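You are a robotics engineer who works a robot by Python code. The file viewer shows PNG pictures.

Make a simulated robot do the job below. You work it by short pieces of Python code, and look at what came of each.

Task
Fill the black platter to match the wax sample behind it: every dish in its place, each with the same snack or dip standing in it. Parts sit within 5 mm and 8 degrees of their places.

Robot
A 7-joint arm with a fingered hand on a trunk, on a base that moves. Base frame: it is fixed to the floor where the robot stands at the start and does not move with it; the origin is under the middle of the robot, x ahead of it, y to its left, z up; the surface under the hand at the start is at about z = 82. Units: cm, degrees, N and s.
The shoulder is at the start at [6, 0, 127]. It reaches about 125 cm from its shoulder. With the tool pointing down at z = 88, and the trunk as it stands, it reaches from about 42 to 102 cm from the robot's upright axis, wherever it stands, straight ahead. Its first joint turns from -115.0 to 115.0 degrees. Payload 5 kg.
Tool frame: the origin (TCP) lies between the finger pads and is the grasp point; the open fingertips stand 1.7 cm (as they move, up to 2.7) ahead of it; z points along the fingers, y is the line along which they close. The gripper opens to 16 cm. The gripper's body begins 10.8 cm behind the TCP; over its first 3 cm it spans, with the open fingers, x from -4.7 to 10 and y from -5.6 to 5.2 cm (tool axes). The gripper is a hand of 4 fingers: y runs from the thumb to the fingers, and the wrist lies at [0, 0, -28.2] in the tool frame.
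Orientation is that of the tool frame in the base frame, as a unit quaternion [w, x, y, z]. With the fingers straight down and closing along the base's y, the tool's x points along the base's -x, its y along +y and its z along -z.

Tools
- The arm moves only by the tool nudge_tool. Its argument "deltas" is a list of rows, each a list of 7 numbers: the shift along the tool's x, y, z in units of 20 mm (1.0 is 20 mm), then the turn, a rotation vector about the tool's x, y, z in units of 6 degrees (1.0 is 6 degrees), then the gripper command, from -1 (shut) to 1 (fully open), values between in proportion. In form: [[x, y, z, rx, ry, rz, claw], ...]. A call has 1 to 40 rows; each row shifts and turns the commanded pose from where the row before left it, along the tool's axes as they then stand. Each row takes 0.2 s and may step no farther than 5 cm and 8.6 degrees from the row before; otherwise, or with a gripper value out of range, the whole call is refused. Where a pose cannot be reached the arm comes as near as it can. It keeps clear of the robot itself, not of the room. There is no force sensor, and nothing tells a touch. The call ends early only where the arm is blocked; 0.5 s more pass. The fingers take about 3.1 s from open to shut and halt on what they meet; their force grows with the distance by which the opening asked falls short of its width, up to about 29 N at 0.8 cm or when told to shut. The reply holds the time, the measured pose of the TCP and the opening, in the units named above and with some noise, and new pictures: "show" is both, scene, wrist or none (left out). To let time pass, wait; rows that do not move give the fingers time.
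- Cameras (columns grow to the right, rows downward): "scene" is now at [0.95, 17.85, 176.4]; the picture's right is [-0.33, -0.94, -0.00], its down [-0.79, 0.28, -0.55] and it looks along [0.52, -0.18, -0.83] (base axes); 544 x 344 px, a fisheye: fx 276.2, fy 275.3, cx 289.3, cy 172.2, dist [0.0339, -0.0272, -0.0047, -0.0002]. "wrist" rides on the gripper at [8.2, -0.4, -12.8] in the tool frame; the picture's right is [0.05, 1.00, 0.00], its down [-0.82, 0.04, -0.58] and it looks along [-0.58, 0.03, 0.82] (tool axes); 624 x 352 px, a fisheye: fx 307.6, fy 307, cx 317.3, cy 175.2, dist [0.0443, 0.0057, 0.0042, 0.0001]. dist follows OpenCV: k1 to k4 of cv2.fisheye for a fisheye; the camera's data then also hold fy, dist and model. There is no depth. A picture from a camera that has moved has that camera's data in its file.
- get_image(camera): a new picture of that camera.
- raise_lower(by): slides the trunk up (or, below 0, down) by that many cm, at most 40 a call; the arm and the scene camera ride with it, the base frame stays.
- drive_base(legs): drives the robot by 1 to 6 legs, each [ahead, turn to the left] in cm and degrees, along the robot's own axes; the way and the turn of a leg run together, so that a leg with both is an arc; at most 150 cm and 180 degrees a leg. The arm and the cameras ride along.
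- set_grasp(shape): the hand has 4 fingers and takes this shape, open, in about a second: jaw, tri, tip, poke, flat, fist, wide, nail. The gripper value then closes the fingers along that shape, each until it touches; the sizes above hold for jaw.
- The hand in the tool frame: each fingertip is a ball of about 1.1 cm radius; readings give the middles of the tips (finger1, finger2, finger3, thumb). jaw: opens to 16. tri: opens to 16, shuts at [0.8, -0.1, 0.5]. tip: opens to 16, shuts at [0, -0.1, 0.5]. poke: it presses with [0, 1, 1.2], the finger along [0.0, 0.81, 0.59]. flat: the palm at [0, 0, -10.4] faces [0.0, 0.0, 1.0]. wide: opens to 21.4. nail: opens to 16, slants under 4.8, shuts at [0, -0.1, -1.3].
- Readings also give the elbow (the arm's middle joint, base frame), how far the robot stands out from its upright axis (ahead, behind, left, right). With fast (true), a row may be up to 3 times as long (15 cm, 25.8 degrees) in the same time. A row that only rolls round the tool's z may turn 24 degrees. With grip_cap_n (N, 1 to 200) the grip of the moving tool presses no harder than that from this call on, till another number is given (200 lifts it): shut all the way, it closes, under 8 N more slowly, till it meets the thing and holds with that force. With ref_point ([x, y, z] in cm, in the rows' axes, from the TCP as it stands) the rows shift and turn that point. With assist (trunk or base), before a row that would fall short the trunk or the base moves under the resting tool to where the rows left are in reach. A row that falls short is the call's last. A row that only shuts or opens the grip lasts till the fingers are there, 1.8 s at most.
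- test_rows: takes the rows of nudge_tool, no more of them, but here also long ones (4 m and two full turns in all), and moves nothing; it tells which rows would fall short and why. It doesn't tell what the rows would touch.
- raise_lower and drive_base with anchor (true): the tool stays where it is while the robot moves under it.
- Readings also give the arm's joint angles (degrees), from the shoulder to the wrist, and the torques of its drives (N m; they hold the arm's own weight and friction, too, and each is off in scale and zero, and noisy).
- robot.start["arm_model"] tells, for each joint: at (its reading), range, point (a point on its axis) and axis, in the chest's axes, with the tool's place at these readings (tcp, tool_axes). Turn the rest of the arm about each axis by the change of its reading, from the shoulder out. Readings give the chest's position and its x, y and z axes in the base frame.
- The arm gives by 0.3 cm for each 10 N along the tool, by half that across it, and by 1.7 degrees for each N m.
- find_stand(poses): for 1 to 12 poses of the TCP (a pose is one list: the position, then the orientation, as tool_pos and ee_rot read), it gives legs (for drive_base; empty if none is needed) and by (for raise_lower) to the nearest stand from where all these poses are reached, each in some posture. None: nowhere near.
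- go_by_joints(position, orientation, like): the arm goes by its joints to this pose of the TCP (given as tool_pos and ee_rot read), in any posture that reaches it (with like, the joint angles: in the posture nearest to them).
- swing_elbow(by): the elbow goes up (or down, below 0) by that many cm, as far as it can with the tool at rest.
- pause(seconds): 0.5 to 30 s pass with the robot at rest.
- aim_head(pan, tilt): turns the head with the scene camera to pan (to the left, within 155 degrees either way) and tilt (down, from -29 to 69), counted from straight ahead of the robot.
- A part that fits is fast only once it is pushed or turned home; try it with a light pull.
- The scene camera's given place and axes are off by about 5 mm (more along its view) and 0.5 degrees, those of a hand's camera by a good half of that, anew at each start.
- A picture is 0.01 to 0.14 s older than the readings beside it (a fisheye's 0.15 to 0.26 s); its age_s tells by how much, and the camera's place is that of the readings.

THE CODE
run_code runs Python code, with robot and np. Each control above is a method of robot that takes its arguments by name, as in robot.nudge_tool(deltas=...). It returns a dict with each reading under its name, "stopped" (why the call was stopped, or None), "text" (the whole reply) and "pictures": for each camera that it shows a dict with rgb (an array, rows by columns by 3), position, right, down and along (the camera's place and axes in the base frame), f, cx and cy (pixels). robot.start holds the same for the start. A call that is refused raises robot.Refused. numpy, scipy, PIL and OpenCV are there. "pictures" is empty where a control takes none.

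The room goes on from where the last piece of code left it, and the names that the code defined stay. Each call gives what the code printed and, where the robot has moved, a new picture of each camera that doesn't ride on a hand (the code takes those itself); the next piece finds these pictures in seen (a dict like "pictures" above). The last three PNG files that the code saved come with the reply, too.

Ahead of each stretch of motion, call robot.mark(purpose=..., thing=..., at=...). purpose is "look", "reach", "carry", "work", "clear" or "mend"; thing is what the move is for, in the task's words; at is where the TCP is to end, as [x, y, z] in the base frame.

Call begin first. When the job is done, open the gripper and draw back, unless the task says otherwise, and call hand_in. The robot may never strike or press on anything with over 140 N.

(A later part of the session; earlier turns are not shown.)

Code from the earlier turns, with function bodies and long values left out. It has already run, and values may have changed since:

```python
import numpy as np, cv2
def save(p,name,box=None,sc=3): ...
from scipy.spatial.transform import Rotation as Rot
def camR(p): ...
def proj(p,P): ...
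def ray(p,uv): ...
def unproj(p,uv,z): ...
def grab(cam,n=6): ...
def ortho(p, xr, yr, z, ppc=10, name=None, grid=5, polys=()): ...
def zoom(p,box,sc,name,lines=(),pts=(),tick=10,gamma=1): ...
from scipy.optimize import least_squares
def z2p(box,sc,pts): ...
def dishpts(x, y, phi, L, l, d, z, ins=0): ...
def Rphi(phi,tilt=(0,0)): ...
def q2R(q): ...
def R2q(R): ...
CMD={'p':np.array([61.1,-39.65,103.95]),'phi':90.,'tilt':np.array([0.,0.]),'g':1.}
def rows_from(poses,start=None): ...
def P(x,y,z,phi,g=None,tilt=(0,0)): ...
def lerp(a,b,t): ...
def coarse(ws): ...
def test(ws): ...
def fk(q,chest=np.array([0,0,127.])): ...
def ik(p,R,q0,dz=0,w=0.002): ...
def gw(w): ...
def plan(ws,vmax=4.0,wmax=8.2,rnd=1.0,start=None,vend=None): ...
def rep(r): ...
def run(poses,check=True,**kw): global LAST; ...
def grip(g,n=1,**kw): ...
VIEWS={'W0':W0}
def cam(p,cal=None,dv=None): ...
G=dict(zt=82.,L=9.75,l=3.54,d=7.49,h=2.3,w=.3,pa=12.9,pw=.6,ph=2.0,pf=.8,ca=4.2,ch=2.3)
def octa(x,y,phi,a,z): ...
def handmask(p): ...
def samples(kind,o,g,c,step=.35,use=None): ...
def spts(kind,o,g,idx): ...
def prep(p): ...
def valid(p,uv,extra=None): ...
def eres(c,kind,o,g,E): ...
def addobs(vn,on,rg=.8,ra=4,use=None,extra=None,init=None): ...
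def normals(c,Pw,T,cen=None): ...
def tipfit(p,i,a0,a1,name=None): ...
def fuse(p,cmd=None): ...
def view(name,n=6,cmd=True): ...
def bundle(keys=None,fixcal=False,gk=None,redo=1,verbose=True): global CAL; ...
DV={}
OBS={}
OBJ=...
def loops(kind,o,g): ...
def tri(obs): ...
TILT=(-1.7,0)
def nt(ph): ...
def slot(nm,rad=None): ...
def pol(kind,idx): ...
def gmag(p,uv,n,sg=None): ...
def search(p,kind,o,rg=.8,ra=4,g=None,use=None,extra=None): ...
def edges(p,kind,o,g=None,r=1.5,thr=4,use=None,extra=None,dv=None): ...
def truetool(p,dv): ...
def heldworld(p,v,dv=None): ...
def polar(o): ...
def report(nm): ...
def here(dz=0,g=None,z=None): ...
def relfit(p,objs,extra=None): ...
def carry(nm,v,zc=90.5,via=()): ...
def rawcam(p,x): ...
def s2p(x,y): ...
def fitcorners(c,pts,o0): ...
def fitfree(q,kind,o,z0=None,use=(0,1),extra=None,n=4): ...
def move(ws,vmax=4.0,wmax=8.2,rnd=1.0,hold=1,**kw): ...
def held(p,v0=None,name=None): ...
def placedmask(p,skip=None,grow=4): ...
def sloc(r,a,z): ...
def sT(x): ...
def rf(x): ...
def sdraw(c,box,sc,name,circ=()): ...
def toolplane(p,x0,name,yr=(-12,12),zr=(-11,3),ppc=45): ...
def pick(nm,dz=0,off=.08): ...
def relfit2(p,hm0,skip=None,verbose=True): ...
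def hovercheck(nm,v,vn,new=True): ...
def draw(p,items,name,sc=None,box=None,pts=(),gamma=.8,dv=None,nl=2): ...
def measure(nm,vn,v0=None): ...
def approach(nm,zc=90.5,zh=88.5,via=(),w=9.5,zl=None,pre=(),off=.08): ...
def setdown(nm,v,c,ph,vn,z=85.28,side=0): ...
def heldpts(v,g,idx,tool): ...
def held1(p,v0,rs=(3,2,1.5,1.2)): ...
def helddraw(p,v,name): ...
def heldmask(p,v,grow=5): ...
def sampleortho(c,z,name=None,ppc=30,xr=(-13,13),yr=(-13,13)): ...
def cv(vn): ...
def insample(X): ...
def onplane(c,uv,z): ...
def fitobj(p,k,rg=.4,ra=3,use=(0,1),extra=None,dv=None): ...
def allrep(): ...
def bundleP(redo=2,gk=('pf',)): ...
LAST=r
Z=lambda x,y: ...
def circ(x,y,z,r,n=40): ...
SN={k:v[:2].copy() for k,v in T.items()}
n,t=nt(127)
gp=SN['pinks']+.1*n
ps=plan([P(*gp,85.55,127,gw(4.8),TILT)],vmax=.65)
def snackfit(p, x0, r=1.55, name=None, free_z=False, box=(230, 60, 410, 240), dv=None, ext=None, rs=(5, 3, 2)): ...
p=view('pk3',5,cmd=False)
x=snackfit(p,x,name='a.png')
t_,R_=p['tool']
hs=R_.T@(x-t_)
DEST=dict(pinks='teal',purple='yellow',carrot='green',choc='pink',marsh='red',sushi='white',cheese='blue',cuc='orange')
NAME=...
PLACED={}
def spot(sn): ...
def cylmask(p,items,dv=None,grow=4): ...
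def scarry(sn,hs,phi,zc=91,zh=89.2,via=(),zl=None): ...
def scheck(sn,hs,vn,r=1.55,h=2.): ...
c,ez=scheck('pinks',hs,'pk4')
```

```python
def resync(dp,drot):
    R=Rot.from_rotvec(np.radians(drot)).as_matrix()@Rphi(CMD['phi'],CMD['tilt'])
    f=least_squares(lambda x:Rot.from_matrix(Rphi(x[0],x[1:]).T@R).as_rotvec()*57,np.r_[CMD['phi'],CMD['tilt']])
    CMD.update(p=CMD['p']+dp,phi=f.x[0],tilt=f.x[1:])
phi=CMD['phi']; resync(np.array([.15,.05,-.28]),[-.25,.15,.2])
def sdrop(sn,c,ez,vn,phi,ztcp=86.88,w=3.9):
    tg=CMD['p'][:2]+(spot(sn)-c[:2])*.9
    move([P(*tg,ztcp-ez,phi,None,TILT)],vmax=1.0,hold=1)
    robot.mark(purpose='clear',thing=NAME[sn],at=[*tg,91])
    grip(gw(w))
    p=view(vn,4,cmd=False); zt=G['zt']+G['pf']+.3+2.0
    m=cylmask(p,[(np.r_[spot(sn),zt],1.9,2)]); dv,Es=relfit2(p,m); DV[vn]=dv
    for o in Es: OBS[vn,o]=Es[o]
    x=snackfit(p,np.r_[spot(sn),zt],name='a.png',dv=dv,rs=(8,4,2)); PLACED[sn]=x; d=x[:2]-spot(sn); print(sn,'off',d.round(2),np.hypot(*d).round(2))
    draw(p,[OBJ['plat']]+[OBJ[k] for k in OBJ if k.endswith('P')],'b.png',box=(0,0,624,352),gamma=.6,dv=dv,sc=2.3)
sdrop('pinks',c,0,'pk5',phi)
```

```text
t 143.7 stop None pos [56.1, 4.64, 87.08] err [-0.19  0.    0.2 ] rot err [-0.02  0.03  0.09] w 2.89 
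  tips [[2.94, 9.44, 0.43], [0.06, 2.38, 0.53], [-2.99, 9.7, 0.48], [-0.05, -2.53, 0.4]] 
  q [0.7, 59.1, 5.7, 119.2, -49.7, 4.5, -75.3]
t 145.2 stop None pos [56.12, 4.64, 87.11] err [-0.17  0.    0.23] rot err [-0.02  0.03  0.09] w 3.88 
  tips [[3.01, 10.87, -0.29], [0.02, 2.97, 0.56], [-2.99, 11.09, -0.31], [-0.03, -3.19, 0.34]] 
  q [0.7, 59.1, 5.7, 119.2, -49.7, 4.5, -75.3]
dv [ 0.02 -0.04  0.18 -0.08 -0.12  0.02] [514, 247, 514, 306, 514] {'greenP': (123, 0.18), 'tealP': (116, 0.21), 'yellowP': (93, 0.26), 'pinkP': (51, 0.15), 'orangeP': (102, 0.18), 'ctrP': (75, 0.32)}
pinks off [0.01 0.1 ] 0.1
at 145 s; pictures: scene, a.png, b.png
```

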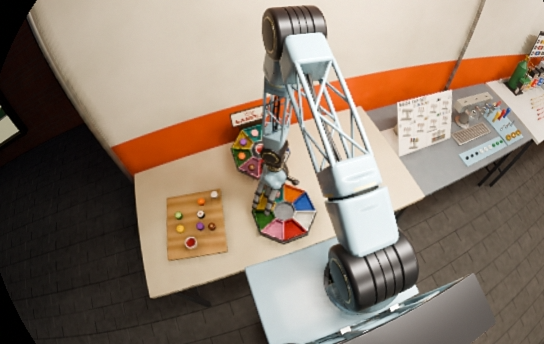

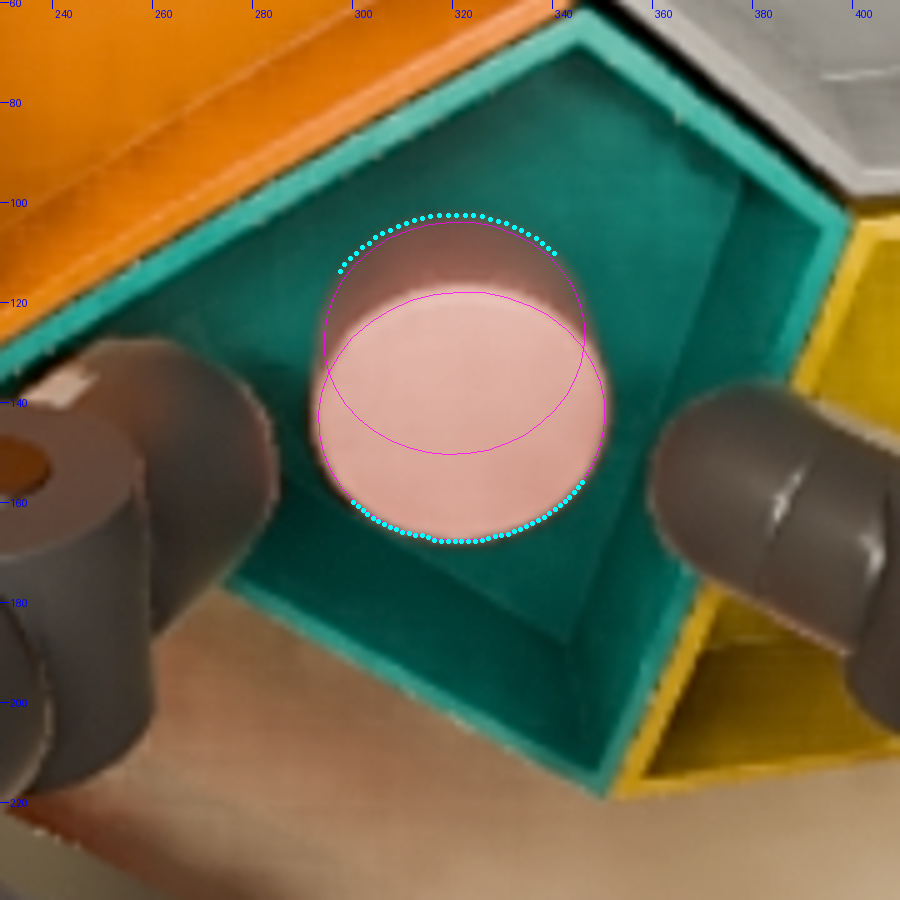

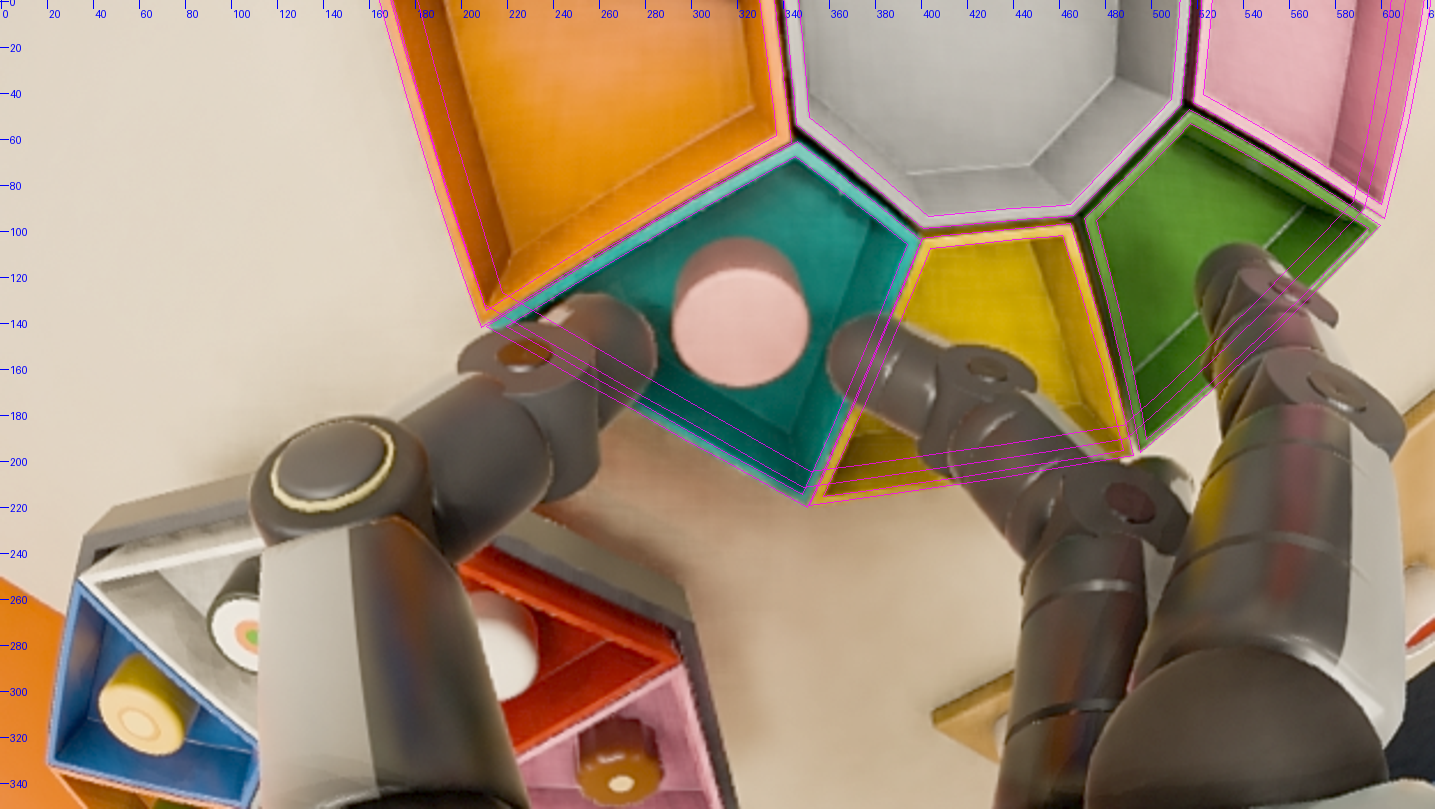

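```python
def clear(sn,phi,left):
    n,t=nt(phi); c=SN[sn]; best=99
    for k in left:
        if k==sn: continue
        r=2.4 if k=='dip' else 1.6; q=SN[k]
        pts=[(c+n*y,1.1) for y in(2.5,3.5,4.5)]+[(c-n*y,1.3) for y in(2.6,3.7,4.6)]+[(c+n*y+t*x,1.1) for y in(9.3,10.5,11.5,12.5) for x in(-3,3)]
        if k=='dip': pts+=[(c+n*y,1.2) for y in(-5.5,5.5)]
        best=min(best,min(np.linalg.norm(P_-q)-r-rr for P_,rr in pts))
    return best
left=['choc','purple','marsh','carrot','sushi','cheese','cuc','dip']
print('     ',list(range(20,181,10)))
for sn in left[:]:
    print(sn.ljust(7),[round(float(clear(sn,ph,left)),1) for ph in range(20,181,10)]); left.remove(sn)
```

```text
[20, 30, 40, 50, 60, 70, 80, 90, 100, 110, 120, 130, 140, 150, 160, 170, 180]
choc    [-1.9, -1.2, -0.7, -0.8, -1.5, -2.1, -1.8, -1.6, -3.0, -2.0, -0.8, -2.7, -2.4, -0.7, 1.0, 2.2, 1.4]
purple  [-0.4, -2.0, -1.2, -0.4, -2.2, -1.3, 0.2, -1.0, -1.8, -0.7, -1.7, -2.0, -1.0, -1.1, -2.0, -1.9, -1.4]
marsh   [4.3, 3.8, 3.4, 2.8, 2.1, 1.2, 0.5, -0.0, -0.4, -1.1, -2.4, -0.5, -0.8, -2.6, -0.9, 0.7, 2.4]
carrot  [0.4, 1.2, 1.9, 2.4, 2.9, 1.3, -0.4, -2.1, -1.1, -0.3, -2.3, -1.2, -0.2, -0.6, -1.1, -1.2, -0.8]
sushi   [3.8, 2.2, 0.5, -1.2, -2.3, -0.7, -0.3, -1.9, -1.9, -0.1, -1.2, -2.3, -2.7, -1.1, -1.7, -2.4, -0.4]
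cheese  [0.0, 0.0, 0.4, 1.0, 1.9, 2.8, 3.7, 4.0, 3.5, 3.1, 2.6, 1.9, 1.1, 0.3, -0.4, -0.9, -2.0]
cuc     [6.0, 6.3, 6.8, 7.5, 8.3, 9.2, 10.1, 10.9, 11.4, 10.8, 9.1, 7.4, 5.7, 4.0, 2.0, -0.1, -1.3]
dip     [99.0, 99.0, 99.0, 99.0, 99.0, 99.0, 99.0, 99.0, 99.0, 99.0, 99.0, 99.0, 99.0, 99.0, 99.0, 99.0, 99.0]
at 145 s; pictures: none, as the robot has not moved
```

```python
def sreach(sn,phi,z=85.25,zc=91,w=4.8,via=(),r=1.55,zt=85.15):
    n,t=nt(phi); gp=SN[sn]+.06*n; print('clearance',round(float(clear(sn,phi,LEFT)),1))
    robot.mark(purpose='reach',thing=NAME[sn],at=[*gp,z])
    move([here(z=zc-1.2)]+list(via)+[P(*gp,zc,phi,gw(w),TILT),P(*gp,z,phi,gw(w),TILT)],rnd=1.4,vmax=3.6)
    p=view(sn+'1',4,cmd=False); x=snackfit(p,[*SN[sn],zt],name='a.png',rs=(7,3,2)); t_,R_=p['tool']; hs=R_.T@(x-t_); tips=(t_+p['tips']@R_.T)
    print('snack',x.round(2),'in tool',hs.round(2),'tip z',tips[:,2].round(2)); return x,hs,tips
LEFT=['choc','purple','marsh','carrot','sushi','cheese','cuc','dip']
x,hs,tips=sreach('choc',168,z=85.2)
```

```text
clearance 2.3
t 148.7 stop None pos [50.35, 34.71, 85.28] err [ 0.06 -0.3   0.08] rot err [-0.04 -0.23 -0.02] w 4.83 
  tips [[3.05, 12.5, -1.5], [-0.03, 3.44, 0.61], [-2.97, 12.54, -1.47], [-0.05, -3.61, 0.44]] 
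  q [-24.6, 63.8, 14.8, 109.8, -56.1, 14.7, -81.2]
snack [50.21 34.81 85.15] in tool [0.02 0.18 0.11] tip z [87.09 84.74 87.06 84.72]
at 149 s; pictures: scene, a.png
```

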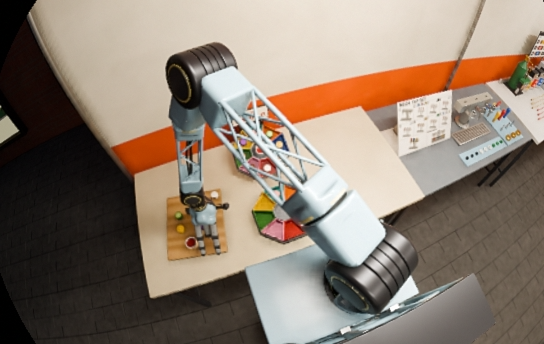

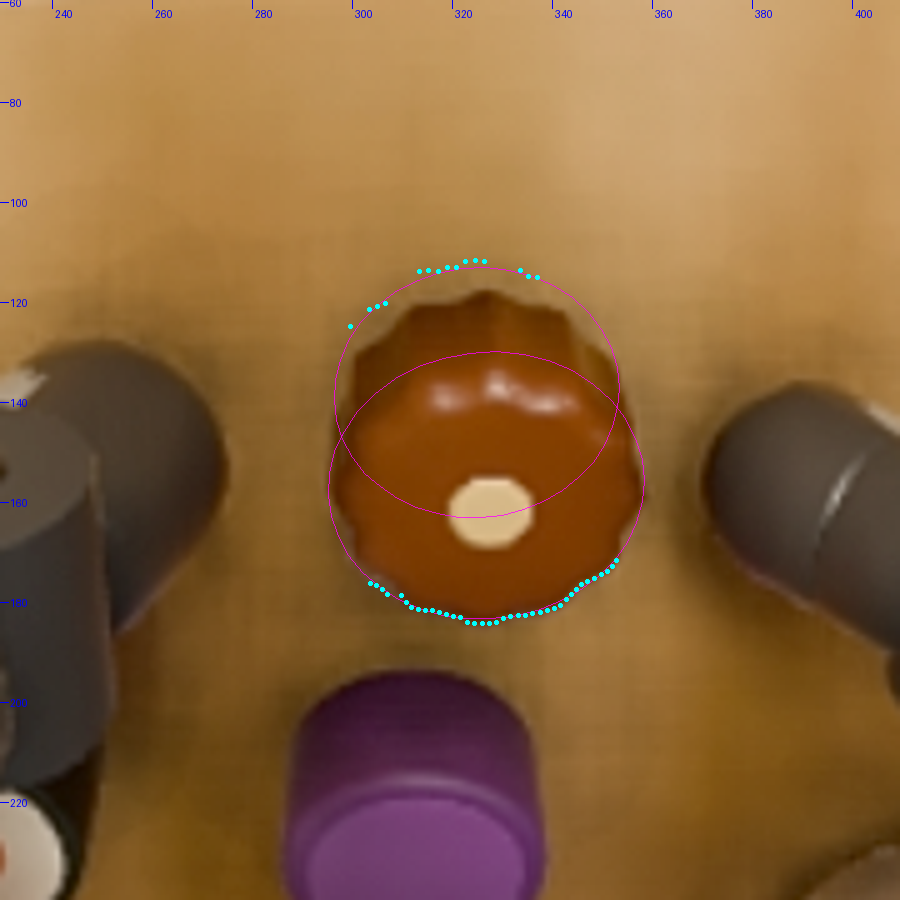

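```python
p=VIEWS['choc1']; X=unproj(cam(p),np.array([327.6,162.]),85.15); t_,R_=p['tool']; hs=R_.T@(X-t_); print(X,hs)
def spinch(sn,X,dz=0,shift=True,wc=2.2):
    p=VIEWS[sn+'1']; t_,R_=p['tool']; n,t=nt(CMD['phi']); d=X[:2]+.06*n-t_[:2]
    if shift: move([P(*(CMD['p'][:2]+d),CMD['p'][2]+dz,CMD['phi'],None,TILT)],vmax=1,hold=0)
    r=grip(gw(wc),1,grip_cap_n=8); assert 2.6<r['gripper_width']<3.3
    p=view(sn+'2',4,cmd=False); x=snackfit(p,X,name='c.png',rs=(5,3,2)); t_,R_=p['tool']; hs=R_.T@(x-t_); print('seat',hs.round(2),'tip z',(t_+p['tips']@R_.T)[:,2].round(2)); LEFT.remove(sn); return hs
hs=spinch('choc',X,-.1)
```

```text
[50.20229004 34.9879928  85.15      ] [-0.15148438  0.22673192  0.1103964 ]
t 149.6 stop None pos [50.03, 35.02, 85.26] err [-0.   -0.2   0.16] rot err [ 0.05 -0.16 -0.18] w 4.83 
  tips [[3.05, 12.5, -1.5], [-0.03, 3.44, 0.61], [-2.97, 12.54, -1.47], [-0.05, -3.61, 0.44]] 
  q [-25.2, 63.7, 14.7, 109.9, -56.0, 14.6, -80.7]
t 150.9 stop None pos [49.96, 35.07, 85.18] err [-0.07 -0.15  0.08] rot err [ 0.05 -0.16 -0.02] w 2.9 
  tips [[3.04, 11.49, -0.69], [0.0, 2.25, 0.53], [-2.99, 11.43, -0.68], [-0.05, -2.75, 0.41]] 
  q [-25.3, 63.7, 14.6, 109.9, -56.0, 14.5, -80.7]
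seat [ 0.06 -0.1   0.  ] tip z [86.15 84.69 86.14 84.67]
at 151 s; pictures: scene, c.png
```

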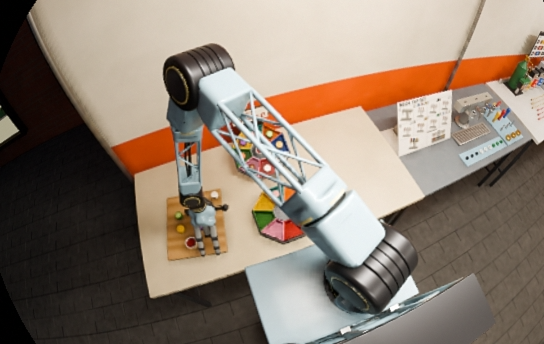

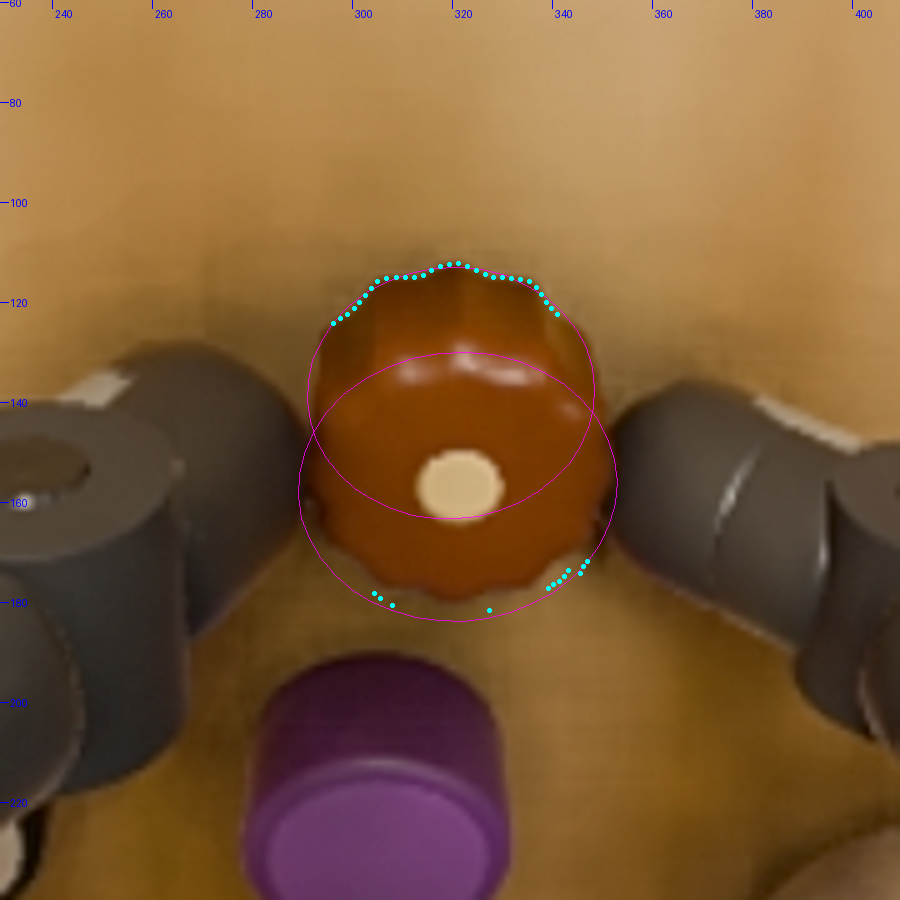

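```python
def scarry(sn,hs,phi,zc=91,zh=89.0,via=(),zl=None):
    R=Rphi(phi,TILT); tg=spot(sn)-(R@hs)[:2]
    robot.mark(purpose='carry',thing=NAME[sn],at=[*tg,87])
    return move([here(z=zl or zc-1.5)]+list(via)+[P(*tg,zc,phi,None,TILT),P(*tg,zh,phi,None,TILT)],rnd=1.4,vmax=3.6)
def scheck(sn,hs,vn,r=1.55,h=2.):
    assert LAST['gripper_width']>2.6
    p=view(vn,4,cmd=False); t_,R_=p['tool']; x0=t_+R_@hs
    x=snackfit(p,x0,name='c.png',rs=(3,2)) if sn!='dip' else x0; h2=R_.T@(x-t_); print('seat',hs.round(2),'->',h2.round(2)); assert np.linalg.norm(h2-hs)<.35
    m=cylmask(p,[(x,r,h)]); dv,Es=relfit2(p,m); DV[vn]=dv
    for o in Es: OBS[vn,o]=Es[o]
    t2,R2=truetool(p,dv); c=t2+R2@hs; print('off',(c[:2]-spot(sn)).round(2),'tcp z',t2[2].round(2),'read',LAST['tool_pos'][2],'cmd',CMD['p'][2].round(2))
    assert np.linalg.norm(c[:2]-spot(sn))<.8
    return c,(t2[2]+t_[2])/2-CMD['p'][2]
scarry('choc',hs,137.5); c,ez=scheck('choc',hs,'choc3'); sdrop('choc',c,np.clip(ez+.1,-.15,.15),'choc4',137.5)
```

```text
t 153.7 stop None pos [40.51, 10.2, 89.03] err [-0.02 -0.08  0.03] rot err [-0.47  0.04  0.3 ] w 2.83 
  tips [[2.97, 9.46, 0.53], [0.0, 2.25, 0.53], [-3.0, 9.35, 0.43], [-0.05, -2.75, 0.41]] 
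  q [-30.7, 58.2, -14.4, 138.2, -43.4, -19.9, -73.2]
seat [ 0.06 -0.1   0.  ] -> [ 0.08 -0.07  0.  ]
dv [-0.1  -0.11  0.26 -0.07 -0.03 -0.21] [664, 376, 669, 291, 666] {'plat': (18, 0.2), 'blueP': (108, 0.31), 'greenP': (61, 0.19), 'tealP': (78, 0.88), 'yellowP': (29, 0.71), 'pinkP': (88, 0.22), 'redP': (74, 0.19), 'orangeP': (126, 0.28), 'whiteP': (49, 0.3), 'ctrP': (109, 0.19)}
off [-0.01 -0.22] tcp z 89.18 read 89.03 cmd 89.0
t 155.0 stop None pos [40.44, 10.45, 86.87] err [-0.1  -0.03  0.14] rot err [ 0.24 -0.14  0.19] w 2.84 
  tips [[2.97, 9.46, 0.53], [0.0, 2.25, 0.53], [-3.0, 9.35, 0.43], [-0.05, -2.75, 0.41]] 
  q [-31.6, 61.6, -14.8, 136.8, -41.8, -22.3, -73.8]
t 156.5 stop None pos [40.46, 10.45, 86.88] err [-0.08 -0.03  0.15] rot err [ 0.09 -0.08  0.19] w 3.9 
  tips [[2.97, 9.46, 0.53], [0.05, 2.77, 0.47], [-3.0, 9.35, 0.43], [-0.05, -3.25, 0.42]] 
  q [-31.6, 61.6, -14.9, 136.8, -41.8, -22.3, -73.8]
dv [-0.06  0.05  0.05  0.02 -0.17 -0.02] [613, 616, 313, 291, 602] {'plat': (5, 0.28), 'blueP': (77, 0.29), 'greenP': (112, 0.24), 'tealP': (56, 0.54), 'yellowP': (34, 0.58), 'pinkP': (62, 0.54), 'redP': (90, 0.16), 'orangeP': (114, 0.21), 'whiteP': (51, 0.23), 'ctrP': (98, 0.17)}
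choc off [-0.33 -0.21] 0.39
at 156 s; pictures: scene, c.png, a.png, b.png
```

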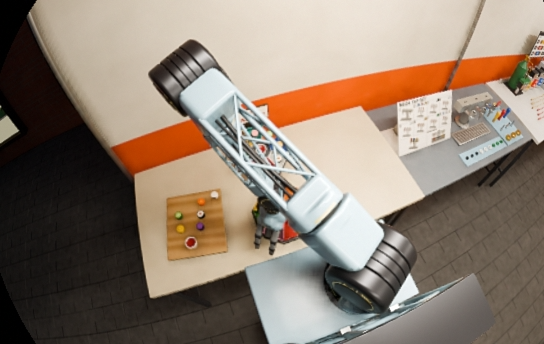

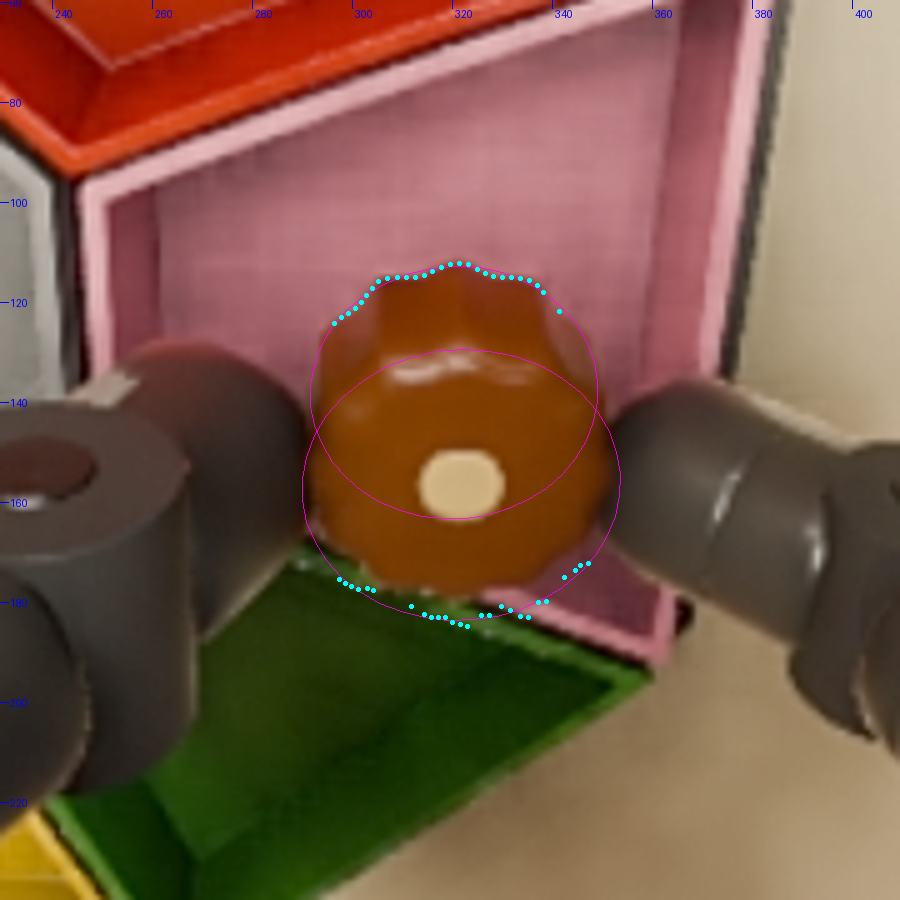

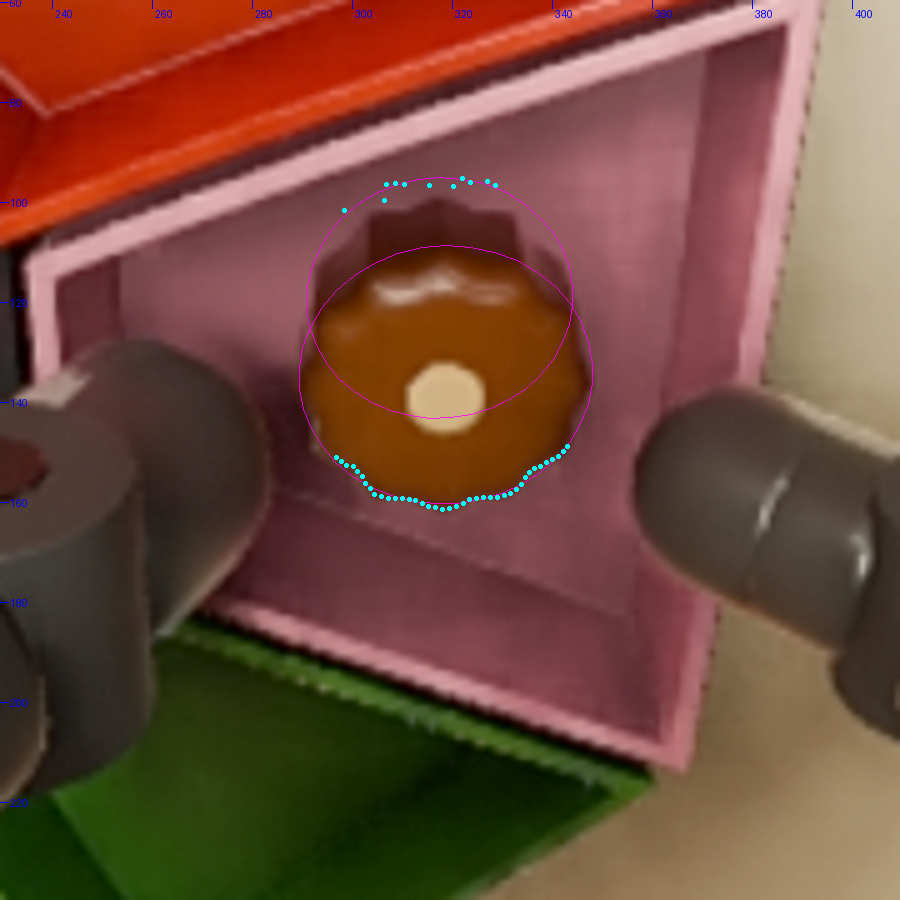

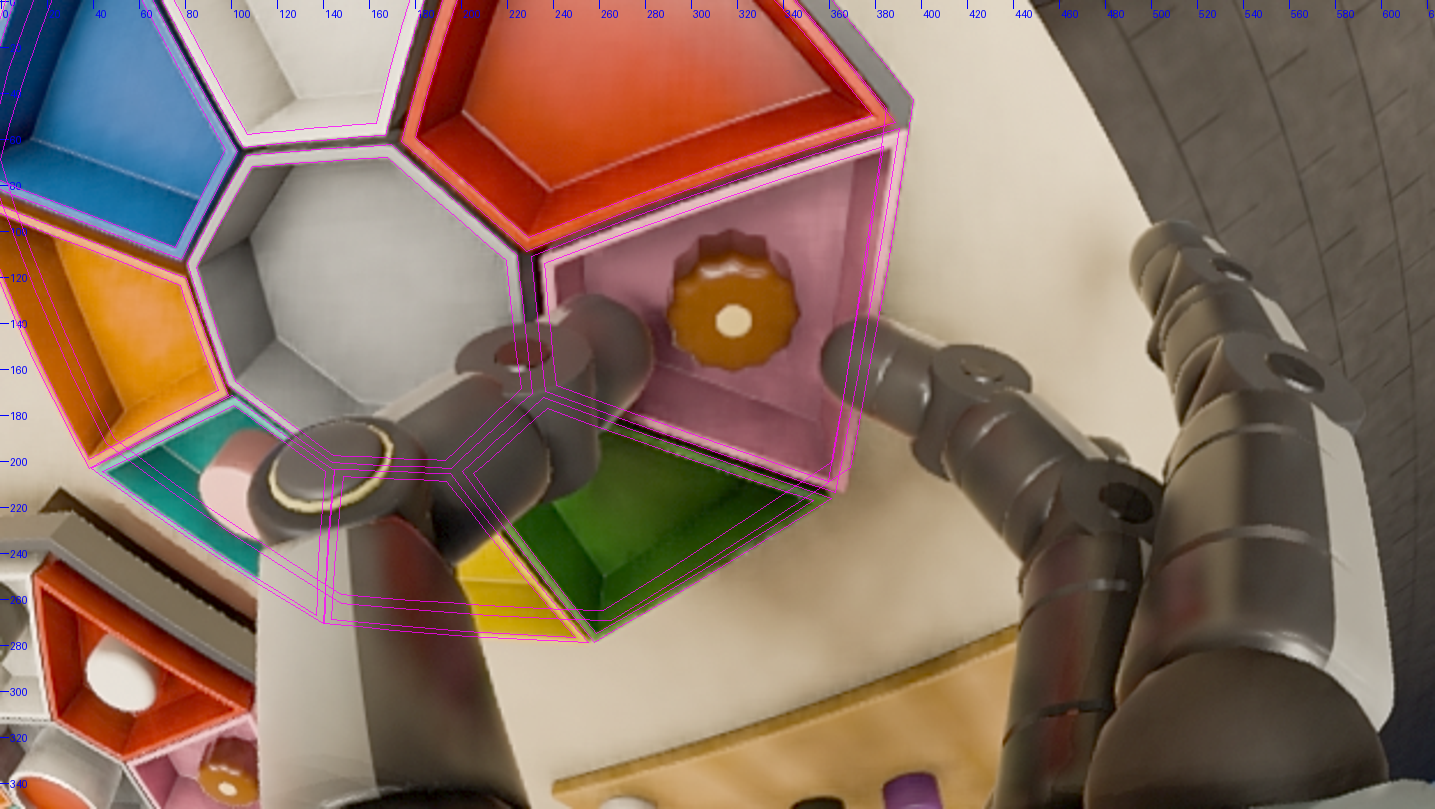

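```python
X=unproj(cv('choc4'),np.array([318.7,139.2]),85.3); PLACED['choc']=X; print(X,X[:2]-spot('choc'))
x,hs,tips=sreach('cuc',95,z=85.17,zc=91.5)
```

```text
[40.27978894 10.00260015 85.3       ] [-0.27944555 -0.1693318 ]
clearance 3.0
t 160.6 stop None pos [59.53, 48.33, 85.24] err [-0.21 -0.11  0.07] rot err [ 0.02 -0.08  0.16] w 4.82 
  tips [[2.99, 12.43, -1.5], [0.01, 3.38, 0.59], [-2.94, 12.4, -1.52], [0.02, -3.58, 0.38]] 
  q [-33.9, 69.2, 10.9, 86.2, -20.7, 25.4, -38.8]
snack [59.55 48.37 85.15] in tool [ 0.02 -0.03  0.08] tip z [87.11 84.75 87.13 84.74]
at 161 s; pictures: scene, a.png
```

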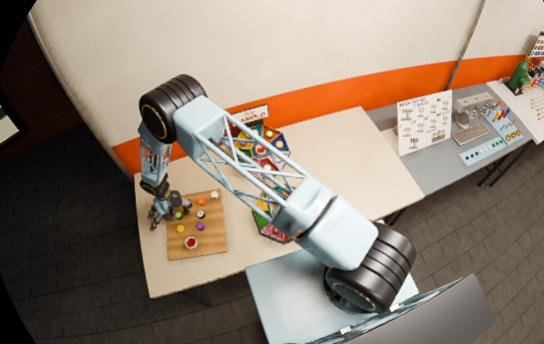

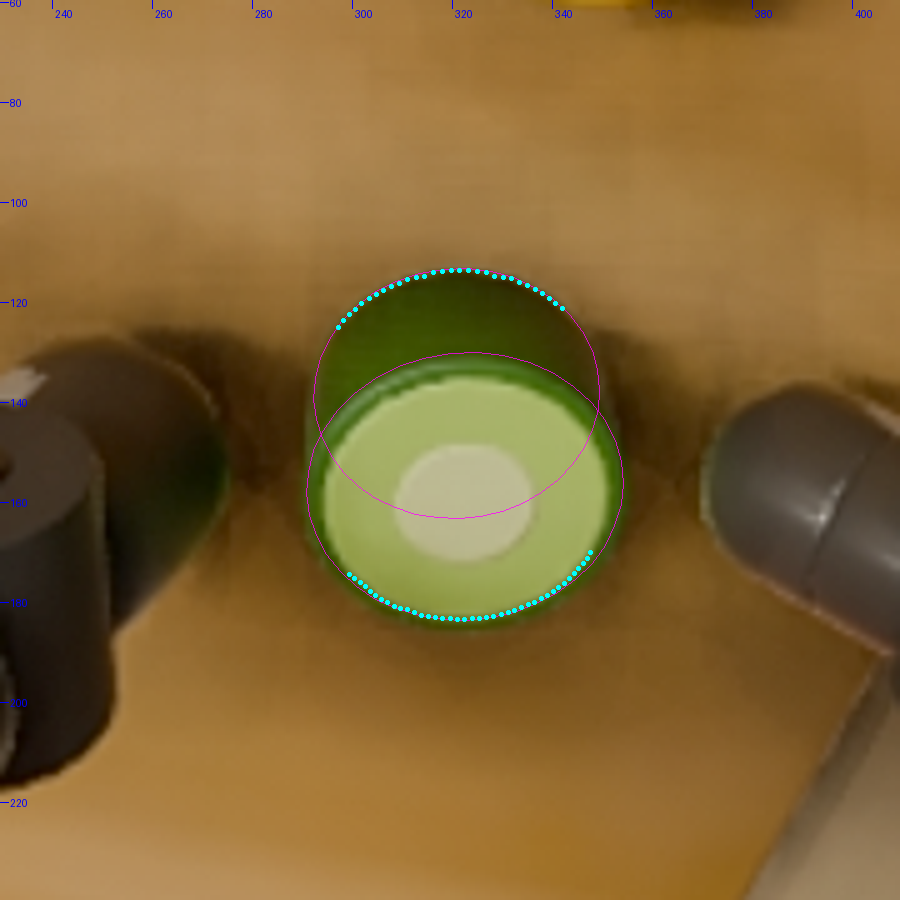

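```python
hs=spinch('cuc',x,shift=False); hs[0]-=.05
scarry('cuc',hs,82); c,ez=scheck('cuc',hs,'cuc3'); sdrop('cuc',c,np.clip(ez+.1,-.15,.15),'cuc4',82,ztcp=87.05)
```

```text
t 162.1 stop None pos [59.54, 48.32, 85.23] err [-0.2  -0.12  0.06] rot err [ 0.02 -0.08  0.16] w 2.91 
  tips [[3.01, 11.38, -0.68], [0.02, 2.42, 0.55], [-2.99, 10.94, -0.29], [-0.02, -2.66, 0.46]] 
  q [-33.9, 69.2, 10.9, 86.2, -20.7, 25.4, -38.8]
seat [-0.03 -0.01  0.08] tip z [86.25 84.75 85.85 84.69]
t 166.3 stop None pos [53.95, -1.87, 88.99] err [-0.01 -0.11 -0.01] rot err [ 0.01 -0.23  0.32] w 2.91 
  tips [[3.08, 9.33, 0.52], [0.02, 2.42, 0.55], [-2.99, 9.58, 0.46], [-0.02, -2.66, 0.46]] 
  q [4.7, 56.1, 1.6, 124.3, -33.9, -0.8, -52.3]
seat [-0.08 -0.01  0.08] -> [-0.1  -0.08  0.07]
dv [ 0.16 -0.15  0.33 -0.08  0.03 -0.02] [395, 348, 394, 380, 404] {'blueP': (97, 0.23), 'greenP': (48, 0.67), 'tealP': (77, 0.33), 'yellowP': (120, 0.31), 'orangeP': (70, 0.69), 'ctrP': (69, 0.71)}
off [-0.08 -0.21] tcp z 88.91 read 88.99 cmd 89.0
t 167.4 stop None pos [53.99, -1.8, 87.04] err [-0.05 -0.23 -0.01] rot err [ 0.01 -0.23  0.32] w 2.91 
  tips [[3.08, 9.33, 0.52], [0.02, 2.42, 0.55], [-2.99, 9.58, 0.46], [-0.02, -2.66, 0.46]] 
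  q [3.7, 58.5, 0.6, 123.0, -33.7, -2.2, -52.0]
t 168.9 stop None pos [53.98, -1.79, 87.06] err [-0.06 -0.22  0.01] rot err [ 0.01 -0.23  0.32] w 3.86 
  tips [[2.98, 11.73, -0.85], [-0.05, 3.04, 0.55], [-2.94, 12.0, -1.12], [-0.02, -3.14, 0.4]] 
  q [3.7, 58.5, 0.6, 123.1, -33.7, -2.2, -52.0]
dv [ 0.24 -0.16  0.32 -0.13 -0.01  0.02] [403, 304, 418, 204, 387] {'blueP': (100, 0.25), 'greenP': (55, 0.5), 'tealP': (81, 0.4), 'yellowP': (116, 0.31), 'orangeP': (99, 0.59), 'ctrP': (61, 0.64)}
cuc off [-0.26 -0.08] 0.28
at 169 s; pictures: scene, c.png, a.png, b.png
```

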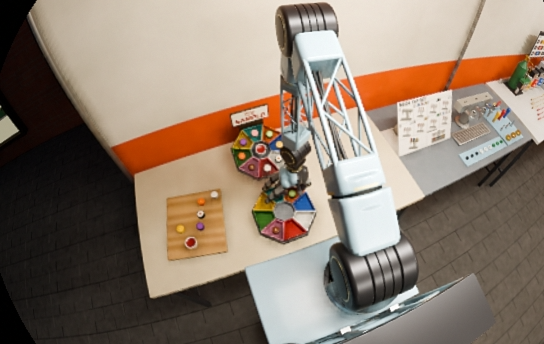

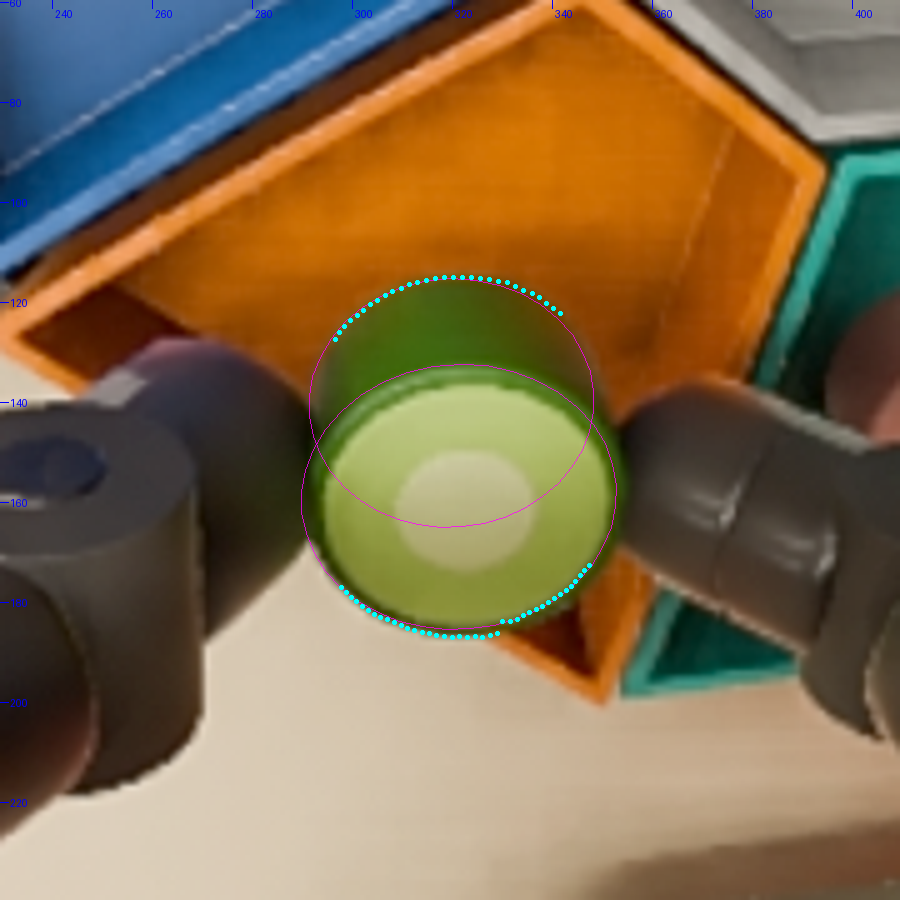

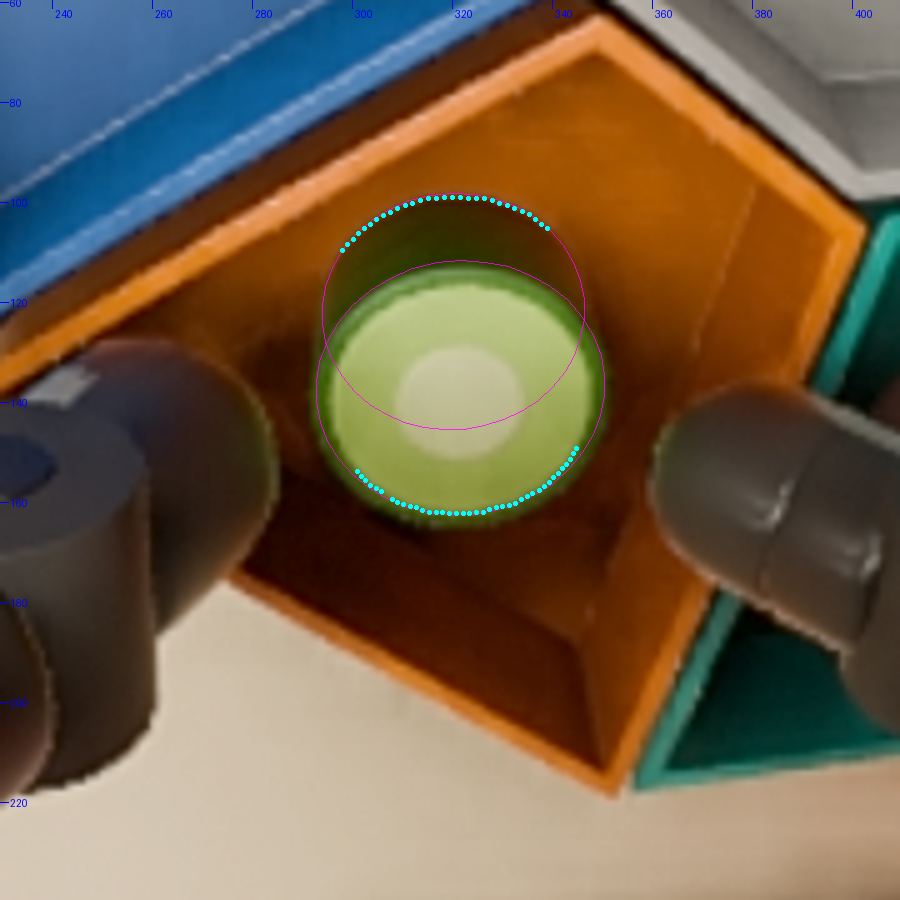

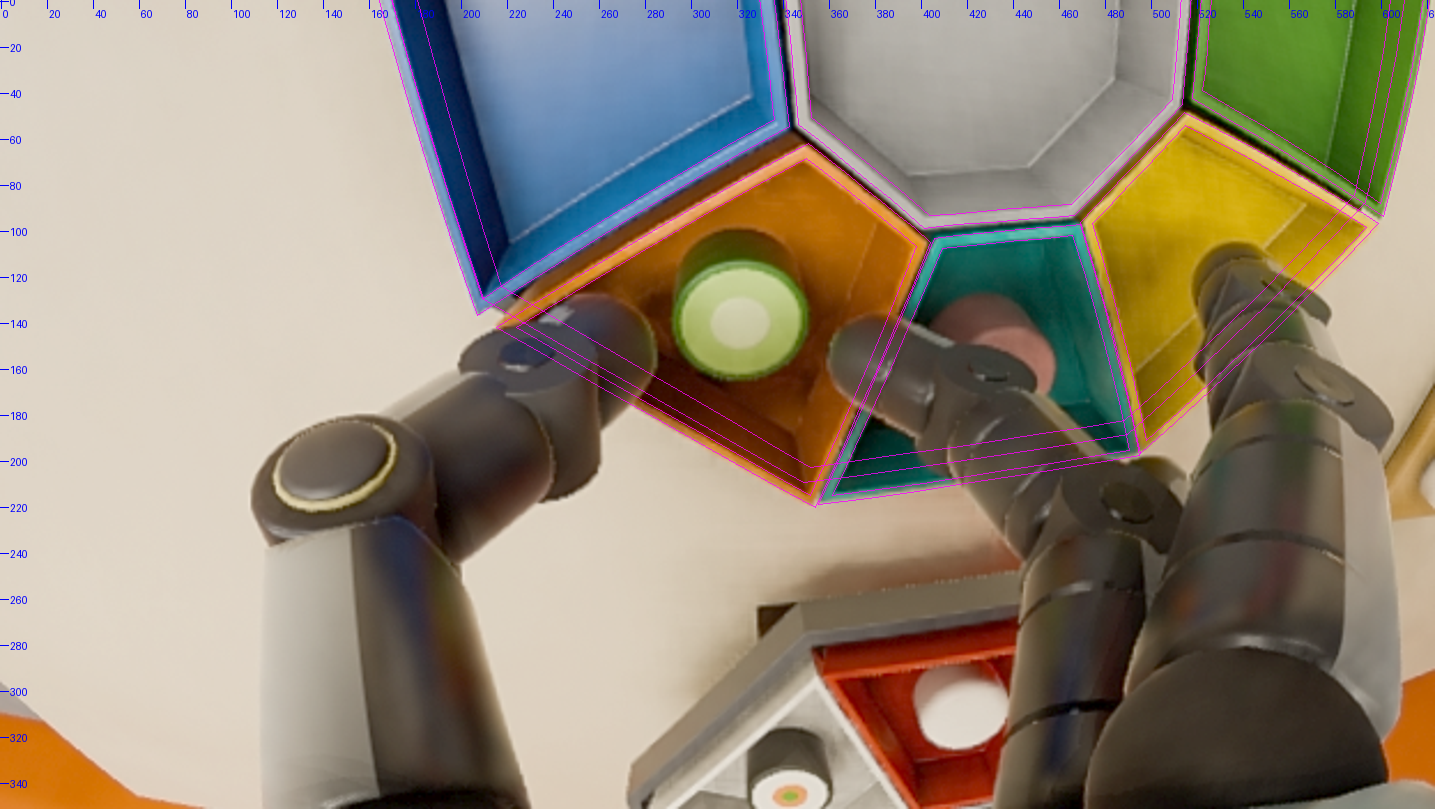

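```python
X=unproj(cv('cuc4'),np.array([321.6,139.8]),85.2); PLACED['cuc']=X; print(X,X[:2]-spot('cuc'))
x,hs,tips=sreach('cheese',82,z=85.17,zc=91.5)
```

```text
[53.77992344 -1.88175762 85.2       ] [-0.26331468 -0.09571421]
clearance 1.4
t 173.4 stop None pos [53.3, 48.36, 85.19] err [-0.01 -0.34  0.02] rot err [ 0.01 -0.23  0.32] w 4.79 
  tips [[2.95, 12.41, -1.5], [-0.04, 3.51, 0.57], [-2.96, 12.44, -1.47], [-0.05, -3.7, 0.35]] 
  q [-41.4, 66.3, 5.2, 94.1, -12.0, 18.6, -27.6]
snack [53.27 48.5  85.15] in tool [ 0.06  0.04 -0.01] tip z [87.   84.68 86.98 84.69]
at 173 s; pictures: scene, a.png
```

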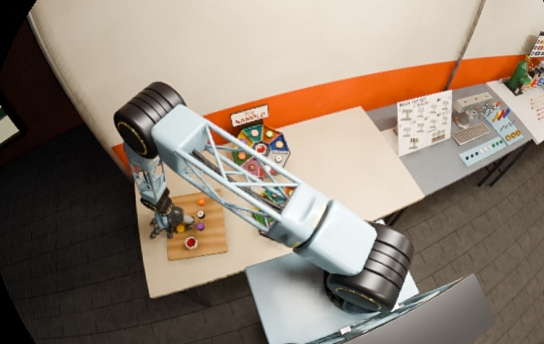

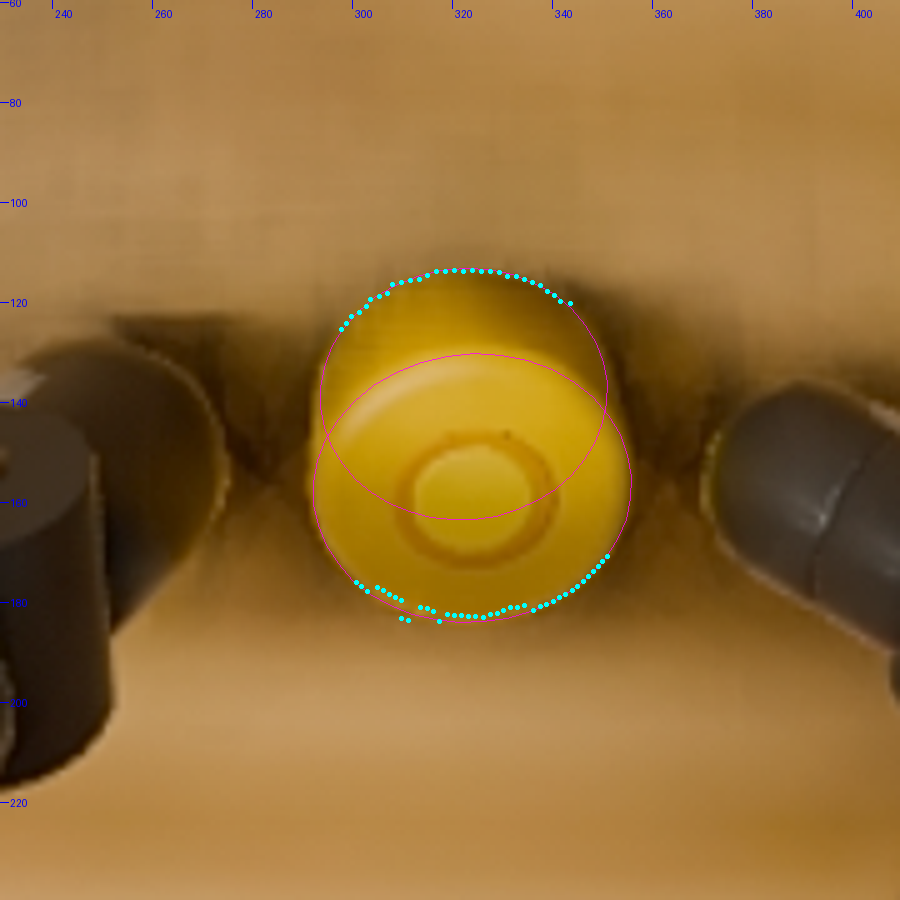

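```python
hs=spinch('cheese',x,shift=False)
scarry('cheese',hs,37,zc=91.5); c,ez=scheck('cheese',hs,'cheese3')
p=VIEWS['cheese3']; cc=cv('cheese3')
I=draw(p,[OBJ['plat']]+[OBJ[k] for k in OBJ if k.endswith('P')],'b.png',box=(0,0,624,352),gamma=.6,dv=DV['cheese3'],sc=2.3)
```

```text
t 174.7 stop None pos [53.3, 48.38, 85.17] err [-0.01 -0.32  0.  ] rot err [ 0.01 -0.23  0.32] w 2.98 
  tips [[3.07, 11.02, -0.43], [0.0, 2.29, 0.5], [-3.01, 11.0, -0.29], [-0.04, -2.68, 0.38]] 
  q [-41.4, 66.4, 5.2, 94.1, -12.0, 18.6, -27.6]
seat [ 0.12 -0.01 -0.03] tip z [85.87 84.69 85.74 84.66]
t 179.3 stop None pos [47.65, -5.02, 89.1] err [-0.12 -0.    0.1 ] rot err [-0.25  0.08  0.02] w 2.98 
  tips [[3.01, 9.73, 0.41], [0.0, 2.29, 0.5], [-3.01, 9.38, 0.51], [-0.04, -2.68, 0.38]] 
  q [5.5, 55.9, -2.1, 132.4, -16.6, -9.8, -27.3]
seat [ 0.12 -0.01 -0.03] -> [ 0.06 -0.03 -0.03]
dv [-0.04 -0.06  0.02 -0.07 -0.11  0.02] [384, 190, 361, 243, 391] {'blueP': (74, 0.37), 'tealP': (58, 0.61), 'yellowP': (52, 0.34), 'orangeP': (81, 0.15), 'whiteP': (96, 0.22), 'ctrP': (74, 0.2)}
off [-0.17 -0.  ] tcp z 88.95 read 89.1 cmd 89.0
at 179 s; pictures: scene, c.png, b.png
```

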